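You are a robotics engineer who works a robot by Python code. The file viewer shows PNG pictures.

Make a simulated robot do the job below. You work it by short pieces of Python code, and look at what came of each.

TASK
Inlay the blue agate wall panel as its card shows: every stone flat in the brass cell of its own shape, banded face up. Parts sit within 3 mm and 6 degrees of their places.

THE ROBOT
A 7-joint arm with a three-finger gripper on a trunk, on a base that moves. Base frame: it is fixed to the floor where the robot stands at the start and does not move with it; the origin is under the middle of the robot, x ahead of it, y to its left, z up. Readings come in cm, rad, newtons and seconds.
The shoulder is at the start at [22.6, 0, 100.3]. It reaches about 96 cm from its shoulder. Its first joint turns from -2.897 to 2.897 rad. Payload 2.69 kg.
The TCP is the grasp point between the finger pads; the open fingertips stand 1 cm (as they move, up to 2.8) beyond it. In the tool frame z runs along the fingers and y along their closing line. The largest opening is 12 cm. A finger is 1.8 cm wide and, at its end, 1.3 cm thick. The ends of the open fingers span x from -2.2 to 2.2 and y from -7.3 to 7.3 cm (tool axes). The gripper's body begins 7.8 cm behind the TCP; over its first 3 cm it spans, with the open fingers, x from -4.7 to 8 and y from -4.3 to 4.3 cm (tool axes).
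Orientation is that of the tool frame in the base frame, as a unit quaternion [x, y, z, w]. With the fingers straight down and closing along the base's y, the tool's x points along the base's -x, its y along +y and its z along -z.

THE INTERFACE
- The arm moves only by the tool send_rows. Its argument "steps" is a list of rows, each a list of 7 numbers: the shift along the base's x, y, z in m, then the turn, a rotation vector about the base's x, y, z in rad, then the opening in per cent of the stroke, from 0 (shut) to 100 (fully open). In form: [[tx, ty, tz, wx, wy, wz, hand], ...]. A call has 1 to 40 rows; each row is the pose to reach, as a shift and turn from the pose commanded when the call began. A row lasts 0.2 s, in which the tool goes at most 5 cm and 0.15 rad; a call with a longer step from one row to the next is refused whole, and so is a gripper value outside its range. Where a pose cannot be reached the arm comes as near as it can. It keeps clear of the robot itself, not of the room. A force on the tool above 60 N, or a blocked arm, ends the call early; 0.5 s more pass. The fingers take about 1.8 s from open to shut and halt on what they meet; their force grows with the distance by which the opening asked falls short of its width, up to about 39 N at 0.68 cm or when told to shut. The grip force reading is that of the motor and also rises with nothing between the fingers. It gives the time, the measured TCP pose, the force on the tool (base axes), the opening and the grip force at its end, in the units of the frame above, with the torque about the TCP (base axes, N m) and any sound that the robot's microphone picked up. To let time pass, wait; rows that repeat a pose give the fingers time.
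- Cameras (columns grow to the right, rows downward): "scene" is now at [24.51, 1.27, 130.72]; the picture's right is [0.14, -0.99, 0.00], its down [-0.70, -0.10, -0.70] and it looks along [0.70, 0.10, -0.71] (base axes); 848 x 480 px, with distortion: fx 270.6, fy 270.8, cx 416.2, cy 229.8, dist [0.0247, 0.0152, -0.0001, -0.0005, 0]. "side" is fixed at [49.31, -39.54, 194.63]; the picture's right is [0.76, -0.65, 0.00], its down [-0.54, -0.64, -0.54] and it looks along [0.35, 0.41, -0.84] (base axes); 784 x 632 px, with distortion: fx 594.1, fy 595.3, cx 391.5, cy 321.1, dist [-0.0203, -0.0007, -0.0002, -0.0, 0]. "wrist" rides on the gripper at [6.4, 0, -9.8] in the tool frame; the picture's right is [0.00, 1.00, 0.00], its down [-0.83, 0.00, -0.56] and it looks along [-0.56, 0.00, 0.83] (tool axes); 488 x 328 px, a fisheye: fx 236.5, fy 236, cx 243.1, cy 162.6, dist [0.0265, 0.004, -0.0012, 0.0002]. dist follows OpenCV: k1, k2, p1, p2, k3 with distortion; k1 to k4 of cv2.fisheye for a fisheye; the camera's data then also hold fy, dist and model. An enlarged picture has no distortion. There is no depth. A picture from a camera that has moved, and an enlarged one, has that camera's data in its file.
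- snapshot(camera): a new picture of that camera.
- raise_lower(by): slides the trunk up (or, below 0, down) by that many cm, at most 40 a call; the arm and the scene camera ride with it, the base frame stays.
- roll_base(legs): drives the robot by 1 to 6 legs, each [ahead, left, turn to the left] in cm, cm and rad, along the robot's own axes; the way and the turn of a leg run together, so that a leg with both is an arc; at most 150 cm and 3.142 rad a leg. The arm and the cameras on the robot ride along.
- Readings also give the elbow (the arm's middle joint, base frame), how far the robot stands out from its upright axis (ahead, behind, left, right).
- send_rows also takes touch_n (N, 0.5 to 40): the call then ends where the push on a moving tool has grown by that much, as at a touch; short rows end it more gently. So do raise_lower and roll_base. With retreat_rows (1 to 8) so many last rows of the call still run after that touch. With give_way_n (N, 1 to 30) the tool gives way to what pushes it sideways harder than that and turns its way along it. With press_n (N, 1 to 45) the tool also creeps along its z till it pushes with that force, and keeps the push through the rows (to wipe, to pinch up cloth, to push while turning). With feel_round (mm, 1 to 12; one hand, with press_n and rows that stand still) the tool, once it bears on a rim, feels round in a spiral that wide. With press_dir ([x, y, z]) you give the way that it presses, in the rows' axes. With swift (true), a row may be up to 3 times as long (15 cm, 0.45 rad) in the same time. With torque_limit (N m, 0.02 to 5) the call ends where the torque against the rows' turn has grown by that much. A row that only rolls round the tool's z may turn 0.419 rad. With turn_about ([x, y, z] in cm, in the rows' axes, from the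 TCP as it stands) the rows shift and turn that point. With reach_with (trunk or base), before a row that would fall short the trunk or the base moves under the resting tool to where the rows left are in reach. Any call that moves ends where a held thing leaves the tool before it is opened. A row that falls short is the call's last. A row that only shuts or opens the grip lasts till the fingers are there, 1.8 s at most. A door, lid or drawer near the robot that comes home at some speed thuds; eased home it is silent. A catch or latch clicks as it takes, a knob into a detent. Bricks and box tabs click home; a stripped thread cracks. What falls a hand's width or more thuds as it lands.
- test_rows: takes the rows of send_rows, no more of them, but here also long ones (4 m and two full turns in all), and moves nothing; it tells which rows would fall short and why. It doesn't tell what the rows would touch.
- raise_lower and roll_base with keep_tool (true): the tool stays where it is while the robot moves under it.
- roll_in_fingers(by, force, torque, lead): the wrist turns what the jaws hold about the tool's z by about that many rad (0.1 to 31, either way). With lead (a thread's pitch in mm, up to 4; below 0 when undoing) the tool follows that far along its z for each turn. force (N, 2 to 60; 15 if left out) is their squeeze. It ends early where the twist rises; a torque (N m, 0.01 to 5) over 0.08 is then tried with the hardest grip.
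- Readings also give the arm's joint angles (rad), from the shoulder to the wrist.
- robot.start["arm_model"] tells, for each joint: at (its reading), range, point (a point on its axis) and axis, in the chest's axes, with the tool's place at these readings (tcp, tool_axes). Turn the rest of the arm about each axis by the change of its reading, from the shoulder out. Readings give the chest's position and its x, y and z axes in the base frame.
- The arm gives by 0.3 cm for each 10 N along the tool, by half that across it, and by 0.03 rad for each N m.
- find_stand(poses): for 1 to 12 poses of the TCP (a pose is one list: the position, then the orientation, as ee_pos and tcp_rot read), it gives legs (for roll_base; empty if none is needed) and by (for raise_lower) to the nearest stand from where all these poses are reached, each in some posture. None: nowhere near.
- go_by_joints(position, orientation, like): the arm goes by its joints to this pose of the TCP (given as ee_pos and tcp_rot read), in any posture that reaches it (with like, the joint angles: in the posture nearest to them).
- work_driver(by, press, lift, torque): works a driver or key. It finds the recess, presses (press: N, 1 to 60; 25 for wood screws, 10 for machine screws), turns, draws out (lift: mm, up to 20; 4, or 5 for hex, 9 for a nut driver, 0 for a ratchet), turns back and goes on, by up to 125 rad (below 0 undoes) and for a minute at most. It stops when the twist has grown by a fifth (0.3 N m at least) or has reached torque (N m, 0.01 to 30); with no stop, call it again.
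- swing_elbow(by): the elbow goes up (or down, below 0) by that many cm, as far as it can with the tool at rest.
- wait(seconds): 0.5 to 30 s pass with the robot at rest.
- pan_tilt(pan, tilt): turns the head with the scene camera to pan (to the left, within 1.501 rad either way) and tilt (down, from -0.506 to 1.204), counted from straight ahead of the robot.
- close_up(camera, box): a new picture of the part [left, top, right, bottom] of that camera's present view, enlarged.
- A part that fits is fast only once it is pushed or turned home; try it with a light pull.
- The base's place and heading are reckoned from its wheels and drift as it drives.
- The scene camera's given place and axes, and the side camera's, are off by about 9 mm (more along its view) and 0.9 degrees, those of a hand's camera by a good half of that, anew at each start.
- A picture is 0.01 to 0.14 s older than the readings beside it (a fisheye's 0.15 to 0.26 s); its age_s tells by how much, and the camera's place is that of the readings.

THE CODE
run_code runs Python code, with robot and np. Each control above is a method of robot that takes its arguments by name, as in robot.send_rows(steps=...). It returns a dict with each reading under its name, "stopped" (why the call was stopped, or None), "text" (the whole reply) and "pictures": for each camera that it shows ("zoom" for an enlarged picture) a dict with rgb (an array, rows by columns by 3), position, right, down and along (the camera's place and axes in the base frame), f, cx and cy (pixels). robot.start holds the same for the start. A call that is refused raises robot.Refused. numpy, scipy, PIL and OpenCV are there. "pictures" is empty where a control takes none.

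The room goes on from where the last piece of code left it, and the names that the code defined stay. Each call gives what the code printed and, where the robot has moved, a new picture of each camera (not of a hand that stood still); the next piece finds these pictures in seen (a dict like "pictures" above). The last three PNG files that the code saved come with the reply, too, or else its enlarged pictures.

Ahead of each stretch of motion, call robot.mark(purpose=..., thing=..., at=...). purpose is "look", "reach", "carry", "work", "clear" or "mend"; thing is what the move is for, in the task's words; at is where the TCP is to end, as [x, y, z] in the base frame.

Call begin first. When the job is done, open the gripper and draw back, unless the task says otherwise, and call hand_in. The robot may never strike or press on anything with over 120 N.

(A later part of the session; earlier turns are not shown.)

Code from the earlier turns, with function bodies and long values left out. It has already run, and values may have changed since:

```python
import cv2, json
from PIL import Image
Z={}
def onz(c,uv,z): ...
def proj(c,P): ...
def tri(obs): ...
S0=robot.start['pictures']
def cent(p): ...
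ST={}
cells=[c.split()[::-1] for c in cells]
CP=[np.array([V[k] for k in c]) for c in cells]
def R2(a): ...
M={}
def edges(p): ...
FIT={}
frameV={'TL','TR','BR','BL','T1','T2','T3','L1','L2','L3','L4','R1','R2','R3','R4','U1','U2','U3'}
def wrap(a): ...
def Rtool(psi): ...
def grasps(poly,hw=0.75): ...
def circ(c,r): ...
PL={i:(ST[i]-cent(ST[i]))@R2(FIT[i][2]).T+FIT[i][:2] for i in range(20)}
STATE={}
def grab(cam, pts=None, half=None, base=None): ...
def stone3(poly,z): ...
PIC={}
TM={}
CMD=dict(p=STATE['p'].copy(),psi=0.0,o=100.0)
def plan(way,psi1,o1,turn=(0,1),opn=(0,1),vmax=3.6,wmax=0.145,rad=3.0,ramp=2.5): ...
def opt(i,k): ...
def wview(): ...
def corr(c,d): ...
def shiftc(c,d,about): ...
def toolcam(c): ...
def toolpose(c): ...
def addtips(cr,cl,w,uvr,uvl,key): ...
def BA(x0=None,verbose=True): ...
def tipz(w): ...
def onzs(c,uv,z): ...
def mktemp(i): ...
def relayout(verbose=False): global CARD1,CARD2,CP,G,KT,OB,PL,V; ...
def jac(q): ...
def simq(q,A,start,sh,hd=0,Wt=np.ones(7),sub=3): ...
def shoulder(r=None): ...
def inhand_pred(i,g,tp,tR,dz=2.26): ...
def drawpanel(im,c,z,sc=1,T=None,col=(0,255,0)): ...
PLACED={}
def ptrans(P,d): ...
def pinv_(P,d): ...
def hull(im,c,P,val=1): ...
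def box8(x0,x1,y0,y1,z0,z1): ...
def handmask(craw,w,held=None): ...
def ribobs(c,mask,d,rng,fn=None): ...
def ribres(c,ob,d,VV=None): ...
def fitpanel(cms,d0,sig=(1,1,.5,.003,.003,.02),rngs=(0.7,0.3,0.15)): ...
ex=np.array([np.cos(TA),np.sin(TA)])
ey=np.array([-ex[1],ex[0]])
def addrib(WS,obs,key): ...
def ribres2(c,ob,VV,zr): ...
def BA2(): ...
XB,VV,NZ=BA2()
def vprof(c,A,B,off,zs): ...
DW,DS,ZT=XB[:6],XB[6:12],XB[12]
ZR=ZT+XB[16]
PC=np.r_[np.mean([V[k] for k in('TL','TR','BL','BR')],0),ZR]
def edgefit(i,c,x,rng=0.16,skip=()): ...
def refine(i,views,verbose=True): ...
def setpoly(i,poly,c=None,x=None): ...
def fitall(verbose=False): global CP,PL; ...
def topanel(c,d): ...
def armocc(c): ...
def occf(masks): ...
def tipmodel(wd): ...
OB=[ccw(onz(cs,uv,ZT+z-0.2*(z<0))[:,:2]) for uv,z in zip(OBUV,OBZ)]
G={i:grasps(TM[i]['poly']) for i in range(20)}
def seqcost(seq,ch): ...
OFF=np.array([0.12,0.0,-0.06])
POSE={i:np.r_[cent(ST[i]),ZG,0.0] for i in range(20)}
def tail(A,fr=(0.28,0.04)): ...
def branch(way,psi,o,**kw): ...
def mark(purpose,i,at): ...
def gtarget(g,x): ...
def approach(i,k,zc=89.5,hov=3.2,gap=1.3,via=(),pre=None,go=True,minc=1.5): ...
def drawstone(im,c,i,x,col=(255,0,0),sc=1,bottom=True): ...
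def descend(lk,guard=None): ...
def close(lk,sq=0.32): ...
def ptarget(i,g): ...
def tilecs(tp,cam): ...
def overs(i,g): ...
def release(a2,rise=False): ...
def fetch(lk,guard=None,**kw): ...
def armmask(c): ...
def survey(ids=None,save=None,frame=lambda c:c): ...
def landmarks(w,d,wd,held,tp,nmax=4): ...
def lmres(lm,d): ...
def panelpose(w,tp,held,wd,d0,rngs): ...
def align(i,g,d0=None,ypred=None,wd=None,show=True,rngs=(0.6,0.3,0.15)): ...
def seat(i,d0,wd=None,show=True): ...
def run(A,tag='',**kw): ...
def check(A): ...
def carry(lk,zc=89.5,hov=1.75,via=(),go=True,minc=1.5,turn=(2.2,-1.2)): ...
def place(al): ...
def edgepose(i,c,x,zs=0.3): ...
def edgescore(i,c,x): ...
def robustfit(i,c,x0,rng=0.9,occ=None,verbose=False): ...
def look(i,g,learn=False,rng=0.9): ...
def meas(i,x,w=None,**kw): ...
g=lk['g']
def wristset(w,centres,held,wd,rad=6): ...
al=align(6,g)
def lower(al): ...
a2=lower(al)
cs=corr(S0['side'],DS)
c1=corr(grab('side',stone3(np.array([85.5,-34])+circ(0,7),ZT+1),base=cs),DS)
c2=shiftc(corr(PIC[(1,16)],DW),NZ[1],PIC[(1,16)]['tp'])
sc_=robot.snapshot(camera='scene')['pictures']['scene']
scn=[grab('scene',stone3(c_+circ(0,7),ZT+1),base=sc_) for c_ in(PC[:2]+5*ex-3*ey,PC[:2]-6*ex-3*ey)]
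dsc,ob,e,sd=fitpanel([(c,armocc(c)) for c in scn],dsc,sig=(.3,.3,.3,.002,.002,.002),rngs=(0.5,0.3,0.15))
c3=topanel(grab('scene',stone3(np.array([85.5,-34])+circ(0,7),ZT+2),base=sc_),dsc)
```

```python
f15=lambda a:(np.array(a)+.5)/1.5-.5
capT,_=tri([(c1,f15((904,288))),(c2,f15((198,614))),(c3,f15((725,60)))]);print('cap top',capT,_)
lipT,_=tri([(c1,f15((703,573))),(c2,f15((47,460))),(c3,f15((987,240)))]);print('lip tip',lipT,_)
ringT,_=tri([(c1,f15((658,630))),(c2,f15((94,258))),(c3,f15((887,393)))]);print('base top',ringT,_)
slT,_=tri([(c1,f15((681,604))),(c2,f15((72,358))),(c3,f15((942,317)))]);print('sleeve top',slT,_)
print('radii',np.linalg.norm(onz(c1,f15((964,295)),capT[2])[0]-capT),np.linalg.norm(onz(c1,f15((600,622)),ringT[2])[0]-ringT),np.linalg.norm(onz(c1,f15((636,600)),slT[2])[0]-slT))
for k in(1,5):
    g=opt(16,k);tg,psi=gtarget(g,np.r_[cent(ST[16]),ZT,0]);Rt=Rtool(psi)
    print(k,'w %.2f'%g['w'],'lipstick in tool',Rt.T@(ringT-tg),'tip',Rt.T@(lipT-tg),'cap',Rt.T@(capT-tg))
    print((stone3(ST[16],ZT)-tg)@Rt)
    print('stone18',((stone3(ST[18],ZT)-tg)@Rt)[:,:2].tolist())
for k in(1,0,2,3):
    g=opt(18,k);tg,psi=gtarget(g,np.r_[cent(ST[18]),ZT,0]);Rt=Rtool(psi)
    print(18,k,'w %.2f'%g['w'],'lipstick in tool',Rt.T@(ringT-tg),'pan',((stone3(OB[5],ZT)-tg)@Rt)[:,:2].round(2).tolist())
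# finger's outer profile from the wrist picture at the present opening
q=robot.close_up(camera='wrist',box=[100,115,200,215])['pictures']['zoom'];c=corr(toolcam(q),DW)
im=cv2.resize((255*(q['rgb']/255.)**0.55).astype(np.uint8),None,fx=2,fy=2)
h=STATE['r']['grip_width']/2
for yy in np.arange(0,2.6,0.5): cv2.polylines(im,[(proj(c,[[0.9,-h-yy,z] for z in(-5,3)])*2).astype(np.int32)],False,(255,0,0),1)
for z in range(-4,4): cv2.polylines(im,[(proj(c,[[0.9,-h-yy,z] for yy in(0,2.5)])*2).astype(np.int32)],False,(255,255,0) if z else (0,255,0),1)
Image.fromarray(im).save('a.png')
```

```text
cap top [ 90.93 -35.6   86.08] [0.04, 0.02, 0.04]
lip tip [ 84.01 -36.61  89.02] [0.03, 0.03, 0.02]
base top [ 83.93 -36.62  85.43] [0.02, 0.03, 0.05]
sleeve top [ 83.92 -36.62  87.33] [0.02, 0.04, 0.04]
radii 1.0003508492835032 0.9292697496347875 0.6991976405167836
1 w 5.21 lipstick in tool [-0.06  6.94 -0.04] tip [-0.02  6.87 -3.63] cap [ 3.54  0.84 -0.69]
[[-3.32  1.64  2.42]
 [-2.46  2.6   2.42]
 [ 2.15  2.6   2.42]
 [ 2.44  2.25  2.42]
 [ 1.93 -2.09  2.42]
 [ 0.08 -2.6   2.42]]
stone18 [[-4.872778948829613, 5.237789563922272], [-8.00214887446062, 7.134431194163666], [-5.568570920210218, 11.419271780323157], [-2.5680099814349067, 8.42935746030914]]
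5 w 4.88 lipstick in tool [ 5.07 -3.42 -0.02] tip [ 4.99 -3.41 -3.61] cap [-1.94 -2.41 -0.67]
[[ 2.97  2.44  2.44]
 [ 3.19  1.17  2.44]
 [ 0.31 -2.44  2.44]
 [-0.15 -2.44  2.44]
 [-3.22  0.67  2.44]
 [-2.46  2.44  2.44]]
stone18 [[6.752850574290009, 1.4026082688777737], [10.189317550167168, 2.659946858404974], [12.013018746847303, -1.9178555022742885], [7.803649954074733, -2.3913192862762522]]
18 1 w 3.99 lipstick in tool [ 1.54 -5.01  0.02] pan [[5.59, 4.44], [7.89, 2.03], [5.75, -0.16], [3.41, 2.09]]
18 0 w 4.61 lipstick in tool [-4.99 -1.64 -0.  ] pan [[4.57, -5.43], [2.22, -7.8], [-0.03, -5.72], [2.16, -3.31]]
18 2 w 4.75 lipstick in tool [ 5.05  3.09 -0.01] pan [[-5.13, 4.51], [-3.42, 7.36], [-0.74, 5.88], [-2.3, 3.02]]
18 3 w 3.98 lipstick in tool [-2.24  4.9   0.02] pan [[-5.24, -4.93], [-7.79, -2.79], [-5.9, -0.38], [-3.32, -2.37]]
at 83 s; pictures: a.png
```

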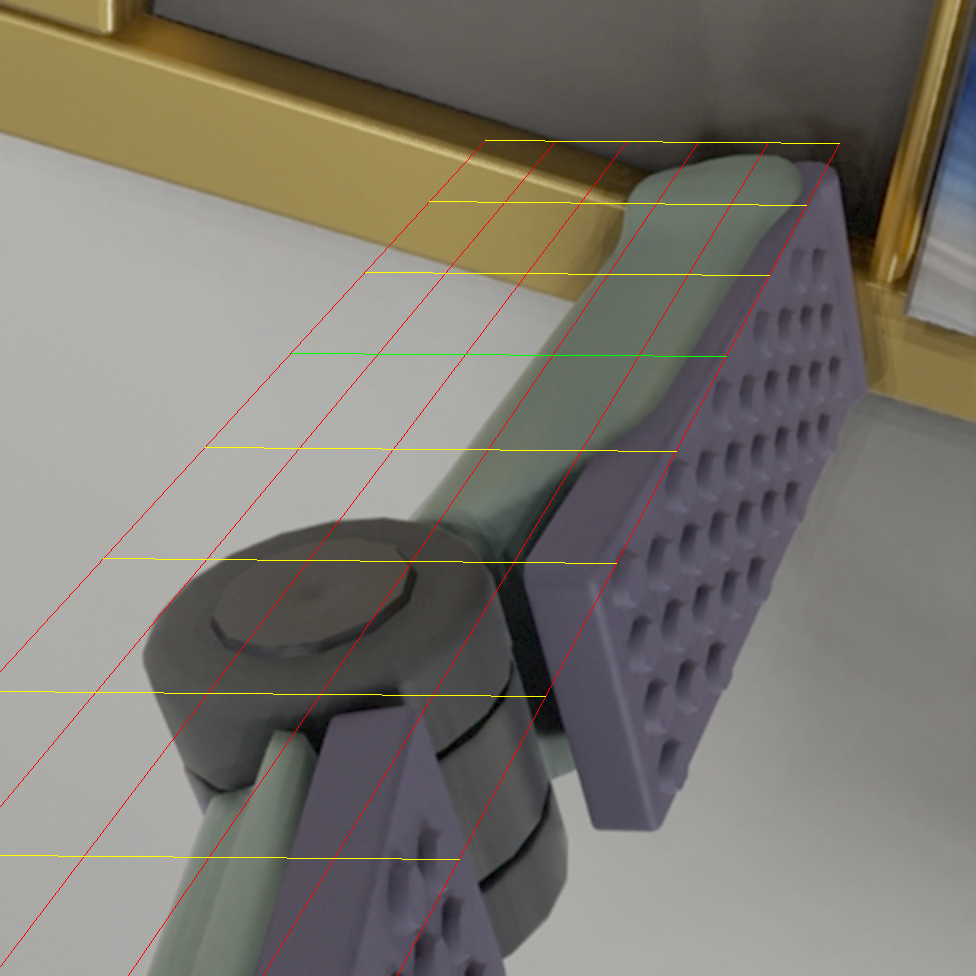

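```python
lk=approach(16,1,zc=93.0,hov=4.3,gap=1.1)
survey()
def obst(lk):
    tp,tR=lk['tp'],lk['tR'];dx=POSE[lk['i']][:3]-np.r_[cent(ST[lk['i']]),ZT]
    print('   lipstick in tool after correction',tR.T@(ringT+dx-tp-lk['dl']),'cap',tR.T@(capT+dx-tp-lk['dl']))
obst(lk)
```

```text
pred q [-0.31  1.94  1.62  1.53  1.2   1.54 -0.31] elbow [ 73.1    0.05 113.08] min card 10.0 wall 29.9 limits [1.21 0.18 0.95 0.6  1.46 0.24 2.01] | every row is in reach
approach16 (23 rows) t 87.3 p [89.25, -32.26, 89.85] psi 128.92 tilt [0.2  0.16] w 6.3 gf 0.0 F [-0.3, -1.3, 1.0] stop None
   q [-0.318, 1.902, 1.571, 1.531, 1.244, 1.585, -0.325] elbow [73.58, 0.41, 111.74] chest [30.12, -7.07, 99.95]
   fit: edge-only pose differs by [-0.01  0.03  0.  ] 0.04 deg edge score 0.70
   look 16 s 0.84 moved [-0.22  0.15  0.06] 0.23 delta [-0.15  0.07 -4.42] in tool [-0.14  0.09  4.42] yaw -0.01
   survey 19:(-0.05 -0.06 +0.5 s0.98) 10:(+0.08 +0.03 -0.3 s0.99) 6:(-0.04 +0.01 -0.2 s0.99)
   lipstick in tool after correction [-0.09  6.94 -0.08] cap [ 3.54  0.85 -0.7 ]
at 87 s; pictures: scene, wrist, side, l.png
```

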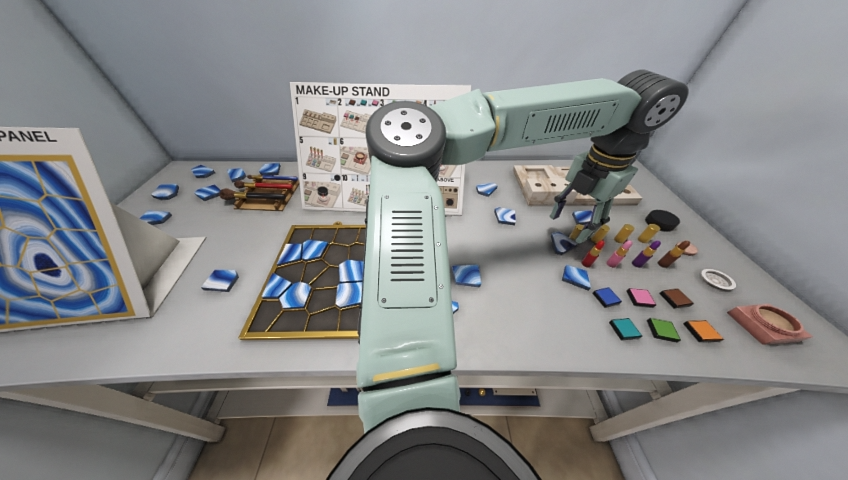

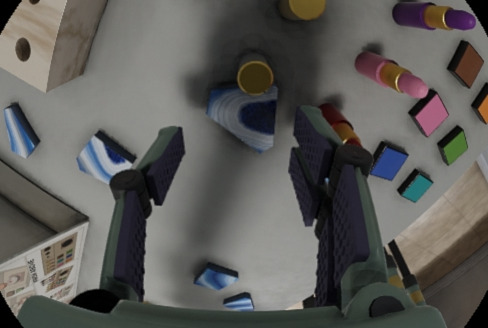

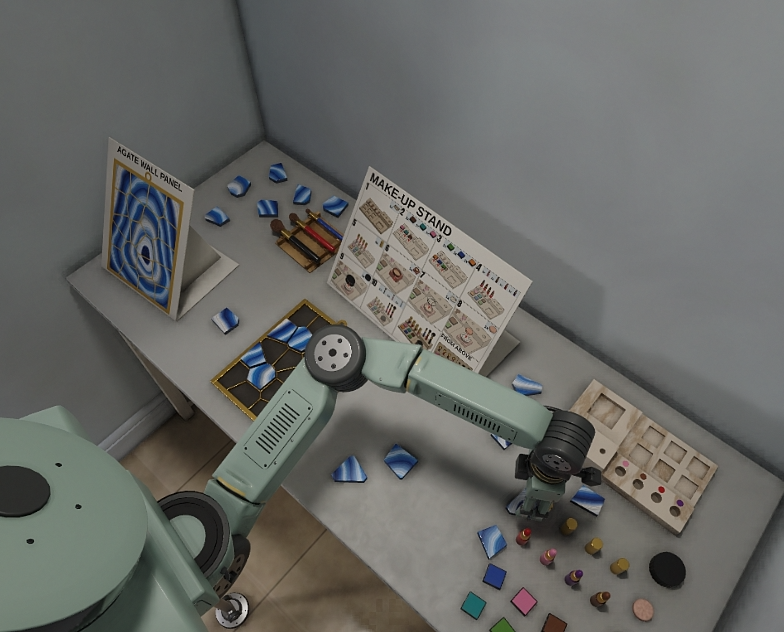

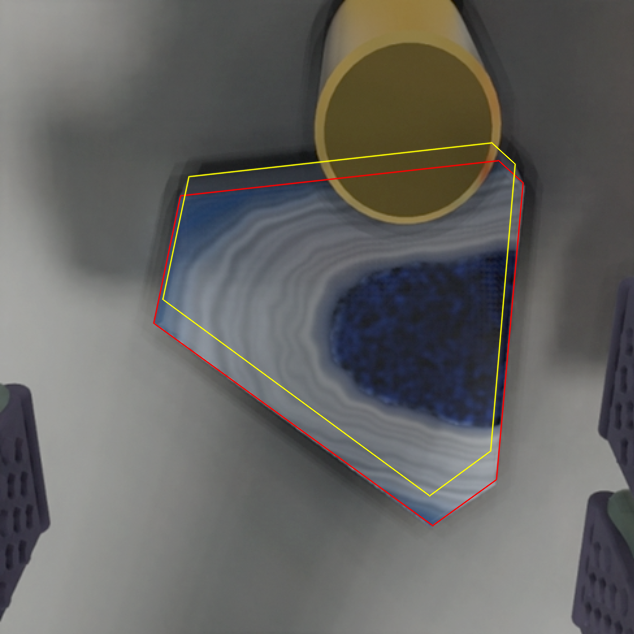

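```python
def carry(lk,zc=89.5,hov=1.75,via=(),go=True,minc=1.5,turn=(2.2,-1.2),lift=(0,0)):
    i,g=lk['i'],lk['g'];tg,psi=ptarget(i,g);lf=np.array(lift,float)
    way=[[*(CMD['p'][:2]+lf),zc],*via,[*tg[:2],max(min(zc,90),tg[2]+hov+1.5)],tg+[0,0,hov]]
    A=tail(branch(way,psi,CMD['o'],turn=turn,rad=2,wmax=0.149,ramp=1.5));A=np.vstack([[*(CMD['p']+np.r_[lf*0.2/(zc-CMD['p'][2]),0.2]),CMD['psi'],CMD['o']],A])
    cl=check(A)
    if not go or cl[0]<minc: print('NOT RUN',len(A));return A
    mark('carry',i,tg)
    if len(A)>40:
        k=min(40,len(A)-3);r=run(A[:k],'carry%d'%i);assert r['stopped'] is None;A=A[k:]
    r=run(A,'carry%d'%i);assert r['stopped'] is None and r['grasp_force']>5
    return align(i,g)
lk=descend(lk,guard=2.5);obst(lk)
r=close(lk);assert r['grasp_force']>6 and abs(r['grip_width']-lk['g']['w'])<0.3
al=carry(lk,zc=92.0,lift=(lk['tR']@[-1.6,-0.3,0])[:2],turn=(9,-1.2))
```

```text
down16 (6 rows) t 89.7 p [89.18, -32.07, 85.42] psi 128.92 tilt [0.2  0.16] w 6.3 gf 0.1 F [0.0, -0.5, 0.6] stop None
   q [-0.325, 1.85, 1.623, 1.573, 1.297, 1.52, -0.346] elbow [73.74, 0.71, 109.75] chest [30.12, -7.06, 99.94]
   fit: edge-only pose differs by [-0.    0.02  0.01] 0.02 deg edge score 0.78
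   look 16 s 0.82 moved [ 0.02 -0.01  0.06] 0.06 delta [-0.07  0.01  0.01] in tool [-0.05  0.05 -0.01] yaw -0.00
   edges 0:+0.04 1:-0.01 1:-0.02 2:+0.08 3:-0.17 3:-0.03 4:+0.01 4:+0.00 5:+0.02 5:+0.03 0:+0.05 1:-0.01 1:-0.02 2:+0.08 3:+0.13 3:-0.03 4:+0.01 4:+0.00 5:+0.02 5:+0.03 max change 0.13
   gaps 16 [0.14 0.22 0.22 0.19 0.18 0.07 0.13 0.24 0.23 0.2  0.21 0.15]
   lipstick in tool after correction [-0.09  6.94 -0.07] cap [ 3.54  0.85 -0.69]
close16 (w 5.21) (1 rows) t 90.5 p [89.17, -32.07, 85.42] psi 128.92 tilt [0.2  0.16] w 5.16 gf 13.7 F [-0.3, -0.2, 0.4] stop None
   q [-0.325, 1.85, 1.623, 1.573, 1.297, 1.52, -0.346] elbow [73.74, 0.71, 109.75] chest [30.11, -7.07, 99.95]
   pred q [-1.7   1.64  1.29  2.1   1.37  1.78  0.9 ] elbow [ 38.75  28.95 103.25] min card 11.4 wall 30.0 limits [1.16 0.23 0.95 0.42 1.49 0.21 2.1 ] | every row is in reach
carry16 (21 rows) t 94.9 p [72.16, 17.56, 87.86] psi 104.22 tilt [0.16 0.02] w 5.16 gf 14.0 F [1.2, 0.3, -0.8] stop None
   q [-1.731, 1.742, 1.356, 2.101, 1.314, 1.662, 0.923] elbow [37.75, 28.84, 107.18] chest [29.97, -6.95, 100.12]
   fit: edge-only pose differs by [-0.05  0.05 -0.02] 0.01 deg edge score 0.72
   landmarks [13, 10] rms 0.016 ribs 113
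   stone s 0.90 in tool [-0.07 -0.03  2.36] yaw 0.05 tilt [ 0.74 -0.25] depth 0.37 edges +0.05 +0.14 +0.01 -0.05 -0.07 -0.02 +0.02 -0.05 +0.01 +0.01
   panel [-0.04 -0.08 -0.07] [-0.1  -0.04 -0.01] n 129 rms 0.016 sd mm [0.05 0.05 0.1 ] => delta [-0.1  -0.19 -1.94] yaw -0.22
at 95 s; pictures: scene, wrist, side, l.png, a.png
```

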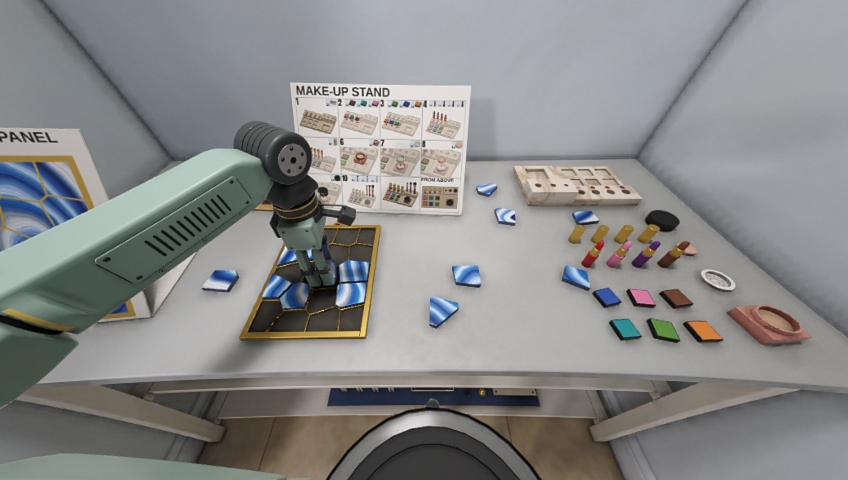

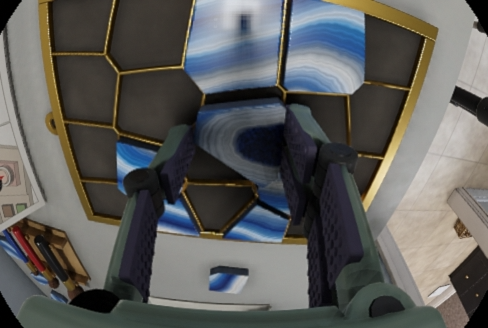

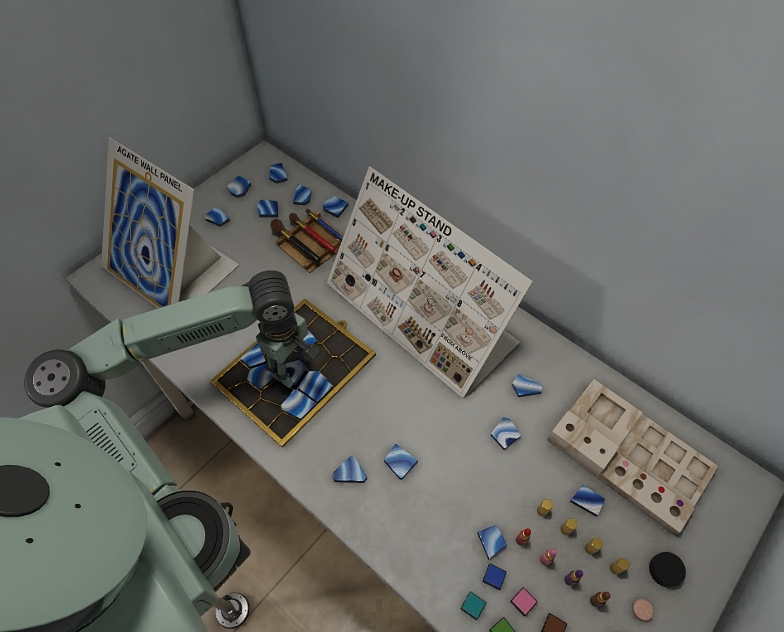

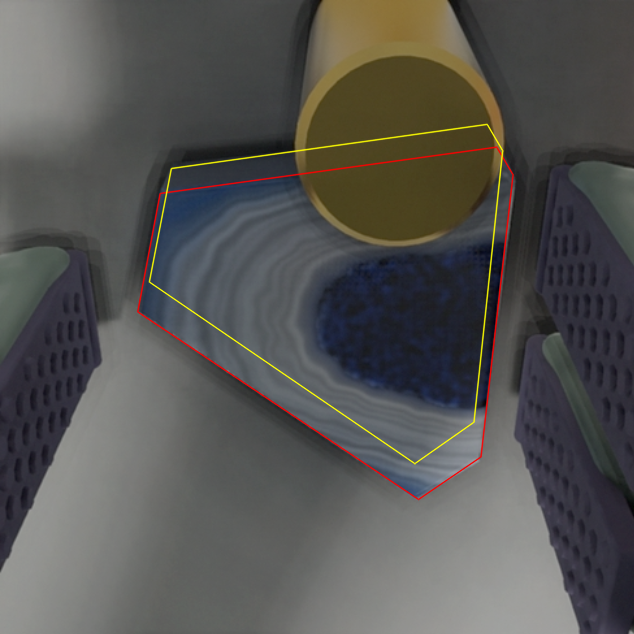

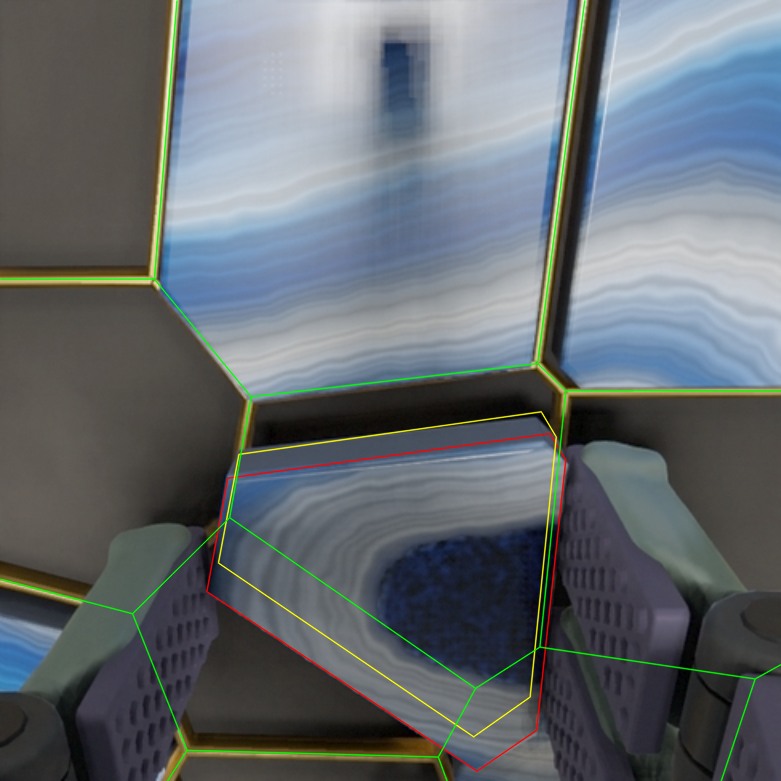

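```python
setpoly(16,ST[16]-cent(ST[16]));fitall(('s',16))
al=align(16,al['g'])
a2=lower(al)
release(a2)
```

```text
gaps 16 [0.19 0.24 0.2  0.2  0.19 0.2  0.2  0.2  0.22 0.2  0.2  0.2 ]
   fit: edge-only pose differs by [-0.01 -0.02  0.11] 0.24 deg edge score 0.55
   landmarks [13, 10] rms 0.016 ribs 114
   stone s 0.91 in tool [-0.07 -0.04  2.37] yaw 0.11 tilt [ 1.05 -0.32] depth 0.37 edges +0.08 +0.13 +0.00 +0.00 -0.11 -0.11 +0.02 -0.04 +0.03 +0.04
   panel [-0.04 -0.08 -0.07] [-0.09 -0.04 -0.01] n 130 rms 0.016 sd mm [0.05 0.05 0.1 ] => delta [-0.1  -0.18 -1.94] yaw 0.23
   fingers over [] stop 0.15 above the seat
lower16 (8 rows) t 96.7 p [72.03, 17.46, 86.01] psi 104.22 tilt [0.16 0.02] w 5.16 gf 13.5 F [-0.1, 0.0, -0.5] stop None
   q [-1.735, 1.721, 1.391, 2.122, 1.349, 1.639, 0.913] elbow [37.87, 28.69, 106.1] chest [29.97, -6.95, 100.12]
   fit: edge-only pose differs by [ 0.01 -0.02  0.09] -0.13 deg edge score 0.70
   landmarks [13] rms 0.013 ribs 101
   stone s 0.90 in tool [-0.06 -0.04  2.35] yaw 0.08 tilt [ 1.14 -0.13] depth 0.38 edges +0.07 +0.00 +0.00 +0.00 +0.06 +0.04 +0.02 +0.04 +0.03 +0.04
   panel [ 0.01 -0.04  0.04] [-0.06 -0.03 -0.02] n 109 rms 0.018 sd mm [0.06 0.06 0.11] => delta [-0.   -0.02 -0.08] yaw 0.19
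release16 (1 rows) t 97.3 p [72.03, 17.46, 86.01] psi 104.22 tilt [0.16 0.02] w 6.03 gf 0.1 F [0.2, 0.4, 0.7] stop None
   q [-1.733, 1.721, 1.391, 2.122, 1.349, 1.639, 0.913] elbow [37.87, 28.69, 106.1] chest [29.97, -6.95, 100.12]
at 97 s; pictures: scene, wrist, side, a.png
```

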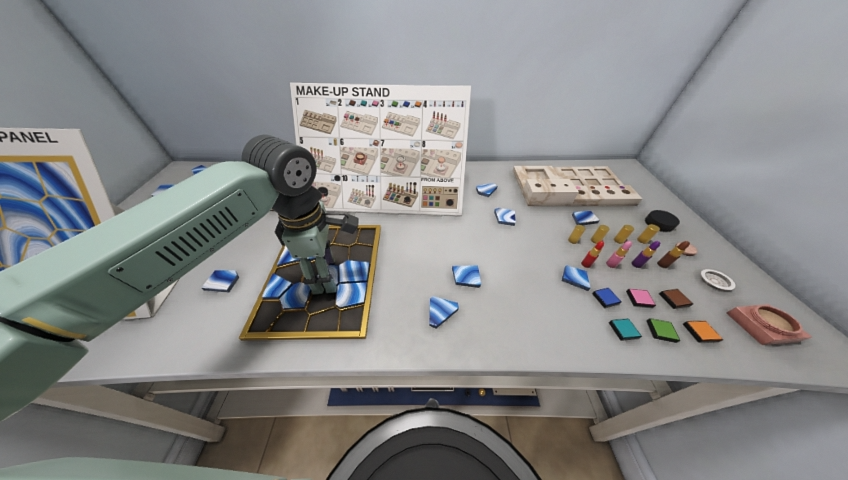

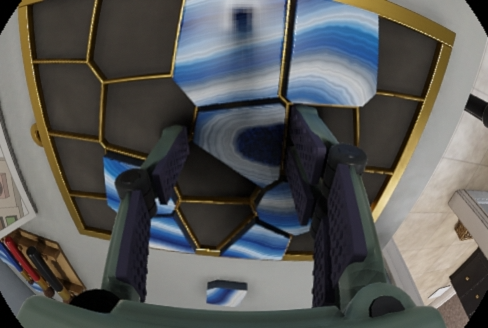

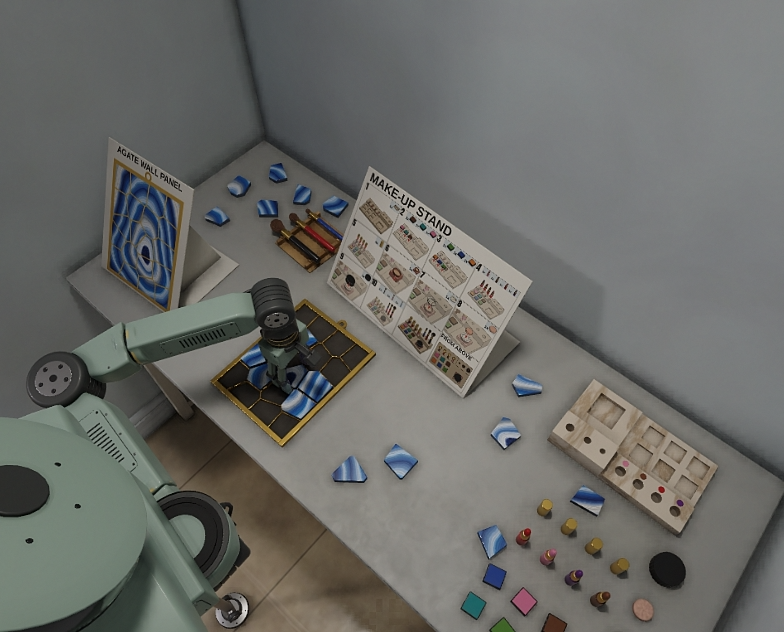

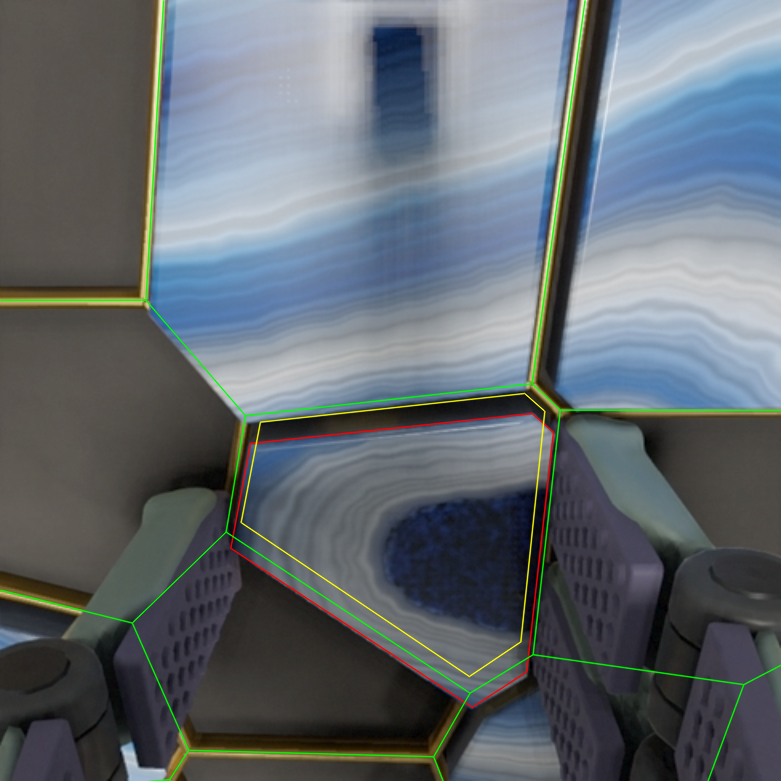

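```python
lk=approach(18,0,zc=92.5,hov=3.4,gap=1.0)
survey();obst(lk)
print('pan top z',tri([(Z['s_r3'] if False else corr(Z['s_r3'],DS),(339,457)),(corr(Z['s_r3'],DS),(339,457)),(c3,(0,0))][:1]+[(corr(Z['s_r3'],DS),(339,457))]) if False else '')
p=grab('wrist',stone3(OB[5],ZT-0.5),base=corr(lk['w'],DW));Image.fromarray((255*(p['rgb']/255.)**0.7).astype(np.uint8)).save('a.png');PANP=corr(p,DW)
```

```text
pred q [-0.36  1.78  1.41  1.84  1.33  1.67  1.98] elbow [ 74.07   2.1  108.14] min card 16.9 wall 38.4 limits [1.14 0.34 1.16 0.36 1.54 0.29 1.02] | every row is in reach
approach18 (21 rows) t 101.7 p [79.67, -33.33, 88.99] psi -19.81 tilt [-0.38 -0.17] w 5.65 gf 0.1 F [0.6, 0.5, 0.6] stop None
   q [-0.361, 1.77, 1.405, 1.841, 1.328, 1.67, 1.977] elbow [73.99, 2.41, 108.14] chest [30.11, -7.09, 100.25]
   fit: edge-only pose differs by [0.   0.02 0.09] -0.15 deg edge score 0.70
   look 18 s 0.95 moved [-0.14 -0.04 -0.15] 0.17 delta [-0.05  0.09 -3.57] in tool [0.07 0.09 3.57] yaw -0.11
   survey 19:(-0.05 -0.06 +0.5 s0.98) 10:(+0.08 +0.03 -0.3 s0.99) 6:(-0.04 +0.01 -0.2 s0.99)
   lipstick in tool after correction [-4.98 -1.67 -0.01] cap [-11.23   1.65  -0.71]
pan top z
at 102 s; pictures: scene, wrist, side, l.png, a.png
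```

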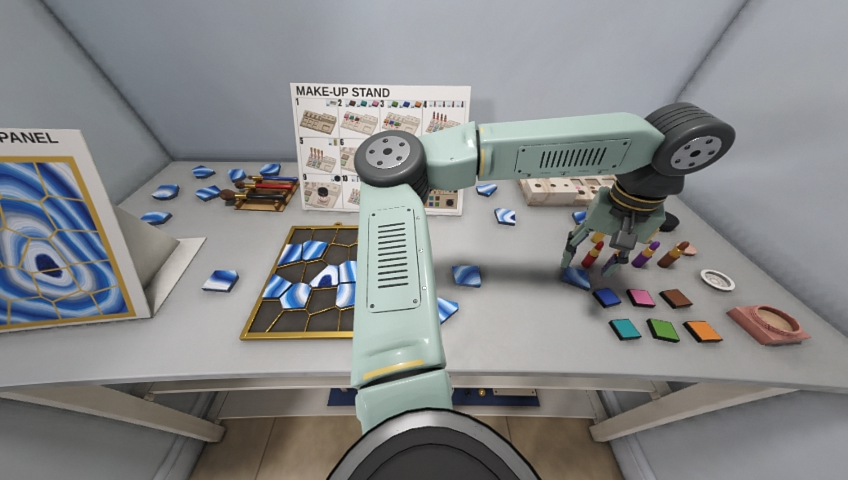

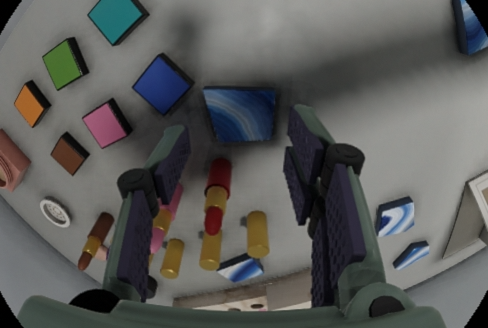

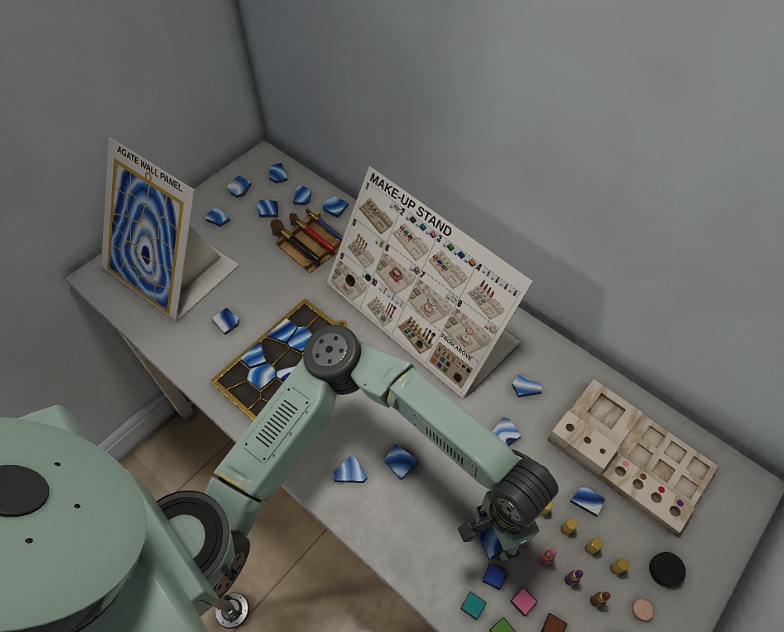

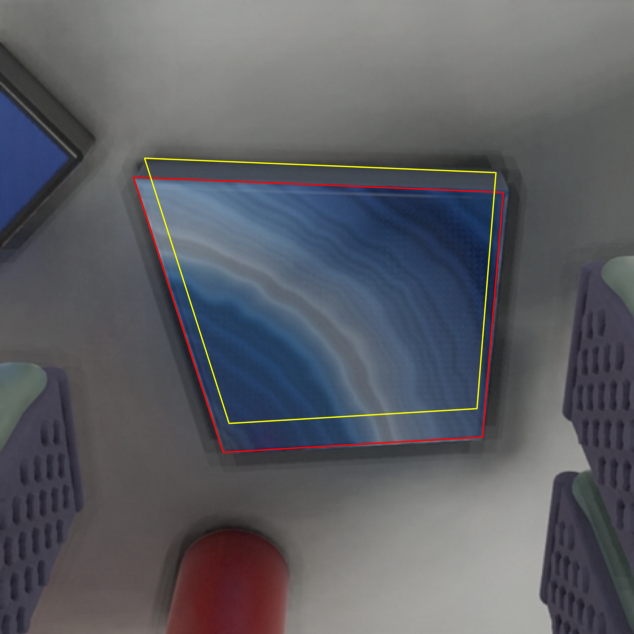

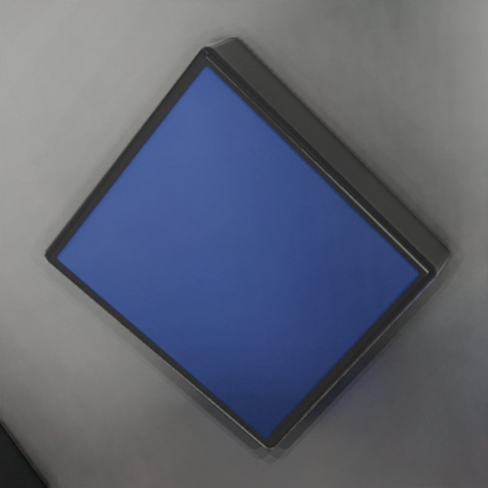

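```python
P=onz(PANP,[(449,258),(272,455)],lk['x'][2]-1.2);Q=(P-lk['tp']-lk['dl'])@lk['tR'];print(Q)
t=(Q[1]-Q[0])[:2];t/=np.linalg.norm(t);cl=abs(np.cross(np.r_[t,0],np.r_[np.array([0.9,-5.65/2-1.3])-Q[0,:2],0])[2]);print('clearance',cl)
assert cl>0.25
lk=descend(lk,guard=2.5)
r=close(lk);assert r['grasp_force']>6 and abs(r['grip_width']-lk['g']['w'])<0.3
al=carry(lk,zc=90.5,lift=(lk['tR']@[0.5,0.3,0])[:2],turn=(9,-1.2))
```

```text
[[ 2.18 -3.3   3.68]
 [-0.45 -6.    3.69]]
clearance 0.34138205898912966
down18 (5 rows) t 103.6 p [79.66, -33.24, 85.38] psi -19.70 tilt [-0.27 -0.19] w 5.65 gf 0.1 F [-0.4, -0.7, -0.4] stop None
   q [-0.368, 1.728, 1.461, 1.873, 1.382, 1.625, 1.969] elbow [74.4, 2.7, 106.44] chest [30.11, -7.08, 100.25]
   fit: edge-only pose differs by [ 0.02 -0.02  0.01] -0.49 deg edge score 0.80
   look 18 s 0.88 moved [ 0.02  0.18 -0.07] -0.18 delta [-0.01 -0.01 -0.05] in tool [ 0.01 -0.02  0.05] yaw -0.30
   edges 0:+0.03 0:+0.05 1:-0.07 1:-0.01 2:+0.00 2:+0.01 3:+0.04 3:+0.04 0:+0.00 0:+0.00 1:-0.07 1:-0.01 2:+0.02 2:+0.02 3:+0.02 3:+0.04 max change 0.09
   gaps 18 [0.15 0.22 0.26 0.14 0.17 0.2  0.18 0.23]
close18 (w 4.61) (1 rows) t 104.4 p [79.65, -33.23, 85.39] psi -19.70 tilt [-0.27 -0.19] w 4.65 gf 17.8 F [0.0, 1.1, -0.5] stop None
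   q [-0.368, 1.728, 1.461, 1.873, 1.382, 1.625, 1.969] elbow [74.4, 2.7, 106.44] chest [30.11, -7.08, 100.25]
   pred q [-1.87  1.73  1.23  2.45  1.21  1.66  0.79] elbow [ 32.69  27.69 107.  ] min card 20.4 wall 38.2 limits [0.99 0.36 1.11 0.12 1.48 0.31 1.03] | every row is in reach
carry18 (23 rows) t 109.4 p [63.9, 9.89, 88.02] psi 99.57 tilt [ 0.25 -0.06] w 4.65 gf 17.0 F [0.3, -0.3, -0.3] stop None
   q [-1.878, 1.737, 1.243, 2.445, 1.213, 1.642, 0.794] elbow [32.35, 27.54, 107.36] chest [30.06, -7.0, 100.48]
   fit: edge-only pose differs by [-0.03  0.03 -0.01] 0.94 deg edge score 0.79
   landmarks [8] rms 0.019 ribs 64
   stone s 0.84 in tool [-0.05 -0.03  2.45] yaw -0.01 tilt [-0.13 -2.18] depth 0.31 edges +0.05 +0.00 -0.02 -0.05 +0.01 -0.02 +0.03 +0.02
   panel [-0.03 -0.09 -0.04] [0.02 0.12 0.04] n 72 rms 0.012 sd mm [0.08 0.14 0.14] => delta [-0.07 -0.14 -1.85] yaw -0.05
at 109 s; pictures: scene, wrist, side, l.png, a.png
```

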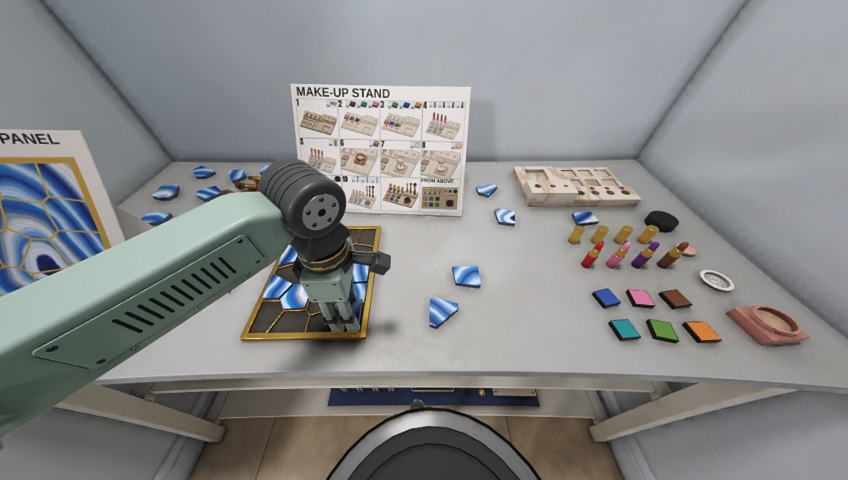

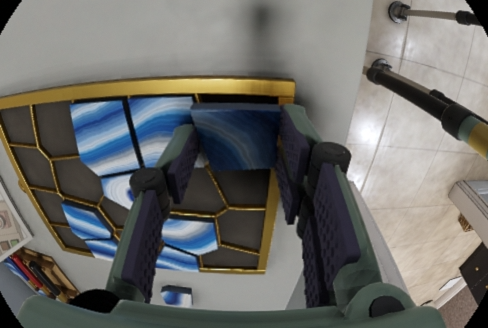

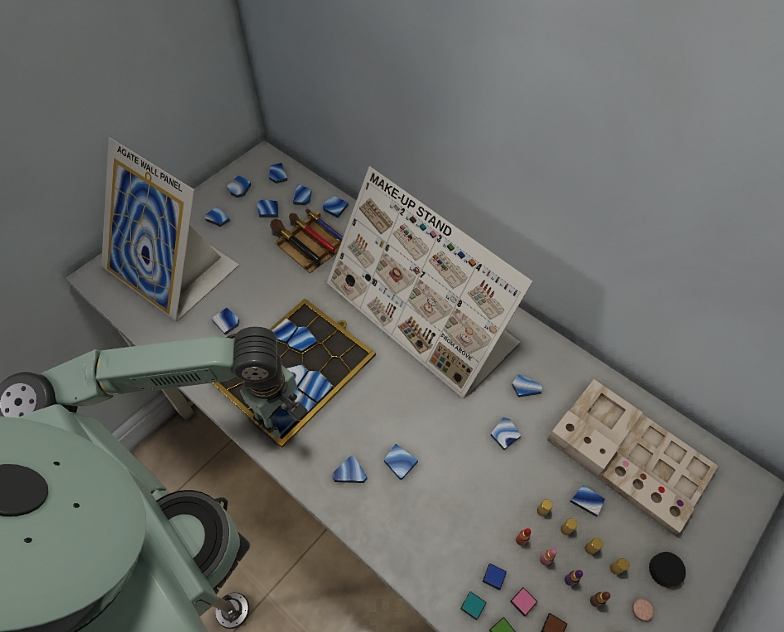

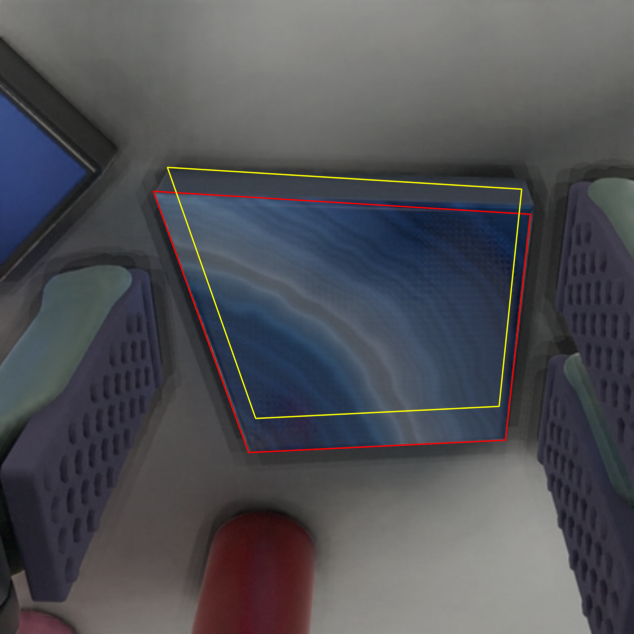

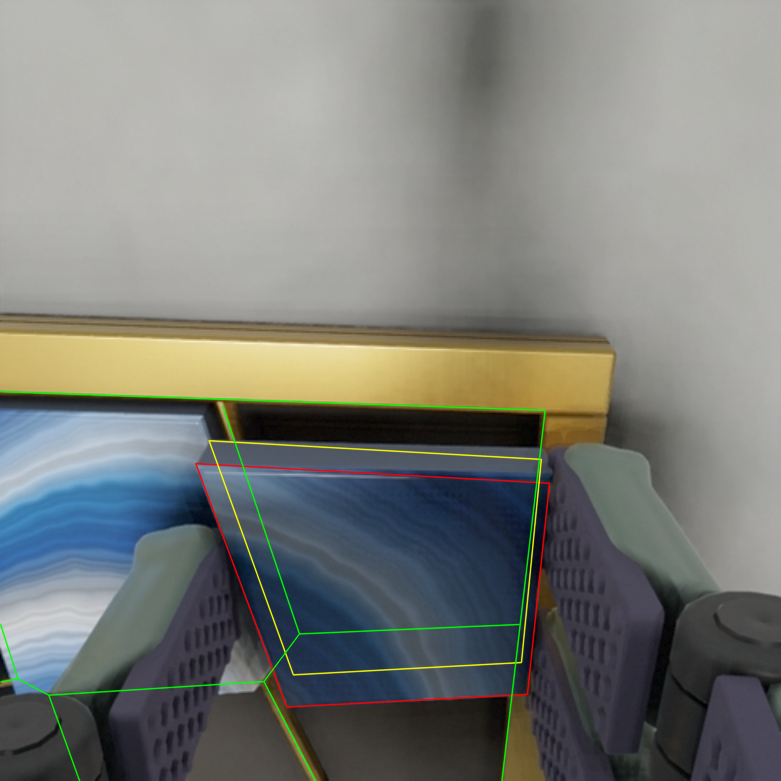

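```python
for i in range(20):
    if i not in PLACED: setpoly(i,ST[i]-cent(ST[i]))
FR=fitall();print(FR)
IDEAL={}
for i in range(20):
    j=M[i];c=CP[j];t,n,L=edges(c);Ls=[]
    for m in range(len(c)):
        a,b=cells[j][m],cells[j][(m+1)%len(c)]
        if a in frameV and b in frameV:
            k=int(np.round(wrap(np.arctan2(n[m][1],n[m][0])-FR[4])/(np.pi/2)))%4;nn=np.array([np.cos(FR[4]+k*np.pi/2),np.sin(FR[4]+k*np.pi/2)]);Ls.append((nn,nn@PC[:2]+FR[k]-0.1))
        else: Ls.append((n[m],n[m]@c[m]-0.2))
    IDEAL[i]=np.array([np.linalg.solve([Ls[m-1][0],Ls[m][0]],[Ls[m-1][1],Ls[m][1]]) for m in range(len(c))])
    new=(IDEAL[i]-FIT[i][:2])@R2(FIT[i][2]);print(i,'%.2f'%np.abs(new-TM[i]['poly']).max(),end='; ');setpoly(i,new);PL[i]=IDEAL[i]
for i in range(20):
    if i not in PLACED and i!=18:
        c0=cent(TM[i]['poly']);G[i]=grasps(TM[i]['poly'])
        for g_ in G[i]: g_['off']=g_['off']+c0
def descend(lk,guard=None):
    i,g=lk['i'],lk['g'];assert lk['s']>0.7 and np.abs(lk['dl'][:2]).max()<1.2
    e=CMD['p']+lk['dl'];h=-lk['dl'][2];mark('reach',i,e)
    A=tail(plan([e+[0,0,max(h-1.5,min(h*.7,1.6))],e],CMD['psi']+lk['da'],CMD['o'],turn=(0,0.5),vmax=1.6,rad=0.7,ramp=1.0))
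    run(A,'down%d'%i,**({'touch_n':guard} if guard else {}));return look(i,g)
print()
al=align(18,al['g'])
```

```text
[12.91  9.84 12.93  9.98  0.14  0.2 ]
0 0.03; 1 0.16; 2 0.02; 3 0.02; 4 0.07; 5 0.04; 6 0.02; 7 0.03; 8 0.02; 9 0.05; 10 0.02; 11 0.04; 12 0.05; 13 0.03; 14 0.02; 15 0.03; 16 0.04; 17 0.04; 18 0.04; 19 0.06; 
   fit: edge-only pose differs by [-0.02  0.06 -0.01] 0.44 deg edge score 0.63
   landmarks [8] rms 0.016 ribs 66
   stone s 0.84 in tool [-0.05 -0.02  2.45] yaw -0.07 tilt [-0.11 -1.68] depth 0.32 edges +0.02 +0.02 -0.07 -0.07 +0.03 +0.00 +0.05 +0.04
   panel [-0.03 -0.1  -0.04] [0.02 0.12 0.04] n 74 rms 0.011 sd mm [0.08 0.13 0.13] => delta [-0.08 -0.11 -1.85] yaw -0.47
at 109 s; pictures: a.png
```

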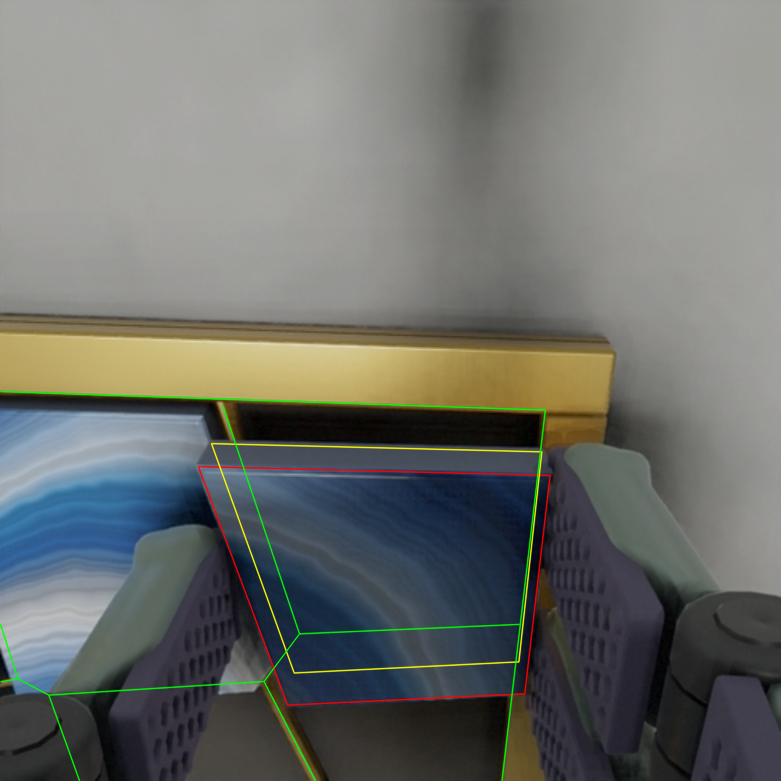

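```python
a2=lower(al)
def trim(a2):
    # small sideways correction before letting go, only where it is needed
    if np.abs(a2['dl'][:2]).max()>0.07 or abs(a2['da'])>0.014:
        e=CMD['p']+[*a2['dl'][:2],0];A=np.array([[*(CMD['p']+(e-CMD['p'])*f),CMD['psi']+a2['da']*f,CMD['o']] for f in(0.85,0.98,1)])
        run(A,'trim');b=align(a2['i'],a2['g'],a2['d'],rngs=(0.5,0.15));b['up']=a2['up'];b['ov']=a2['ov'];return b
    return a2
a2=trim(a2)
se=release(a2,rise=True)
```

```text
fingers over [13] stop 0.39 above the seat
lower18 (7 rows) t 111.2 p [63.87, 9.8, 86.51] psi 99.08 tilt [ 0.25 -0.06] w 4.65 gf 17.0 F [0.1, 0.0, 0.2] stop stopped in row 7: the force on the tool changed by as much as was asked; the commanded pose now lies on the row's line, as far along as the tool got
   q [-1.878, 1.721, 1.281, 2.461, 1.253, 1.627, 0.796] elbow [32.45, 27.96, 106.82] chest [30.06, -7.0, 100.48]
   fit: edge-only pose differs by [0.   0.05 0.  ] 0.07 deg edge score 0.59
   landmarks [8] rms 0.015 ribs 61
   stone s 0.85 in tool [-0.04 -0.02  2.43] yaw -0.05 tilt [-0.01 -1.9 ] depth 0.34 edges +0.02 +0.01 +0.13 +0.17 +0.03 +0.04 +0.05 +0.04
   panel [-0.06 -0.12  0.13] [0.05 0.08 0.08] n 69 rms 0.012 sd mm [0.08 0.14 0.13] => delta [-0.08 -0.02 -0.5 ] yaw 0.02
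trim (3 rows) t 111.9 p [63.74, 9.79, 86.55] psi 99.08 tilt [ 0.25 -0.06] w 4.65 gf 16.8 F [0.0, 0.0, -0.4] stop None
   q [-1.88, 1.721, 1.279, 2.464, 1.251, 1.628, 0.796] elbow [32.52, 27.89, 106.81] chest [30.06, -7.0, 100.48]
   fit: edge-only pose differs by [0.   0.03 0.04] 0.04 deg edge score 0.55
   landmarks [8] rms 0.016 ribs 64
   stone s 0.85 in tool [-0.05 -0.02  2.45] yaw -0.03 tilt [ 0.82 -1.73] depth 0.32 edges +0.03 +0.01 +0.13 +0.17 +0.03 +0.04 +0.05 +0.04
   panel [-0.08 -0.09  0.02] [-0.01  0.16  0.04] n 72 rms 0.013 sd mm [0.08 0.14 0.13] => delta [ 0.02 -0.01 -0.47] yaw 0.02
release18 (5 rows) t 113.3 p [63.77, 9.83, 88.06] psi 99.08 tilt [ 0.25 -0.06] w 5.35 gf 0.1 F [0.2, 0.6, 0.0] stop None
   q [-1.88, 1.735, 1.237, 2.449, 1.211, 1.646, 0.799] elbow [32.75, 27.59, 107.1] chest [30.06, -7.0, 100.48]
   fit: edge-only pose differs by [ 0.01 -0.14  0.26] -0.07 deg edge score 0.55
   landmarks [8] rms 0.015 ribs 62
   seat 18: s 0.91 offset [-0.05  0.11 -0.08] yaw -0.04 tilt [-0.25 -0.95] n 70 0.011 panel [-0.13 -0.07  0.1 ] 0.11
at 113 s; pictures: scene, wrist, side, a.png, b.png
```

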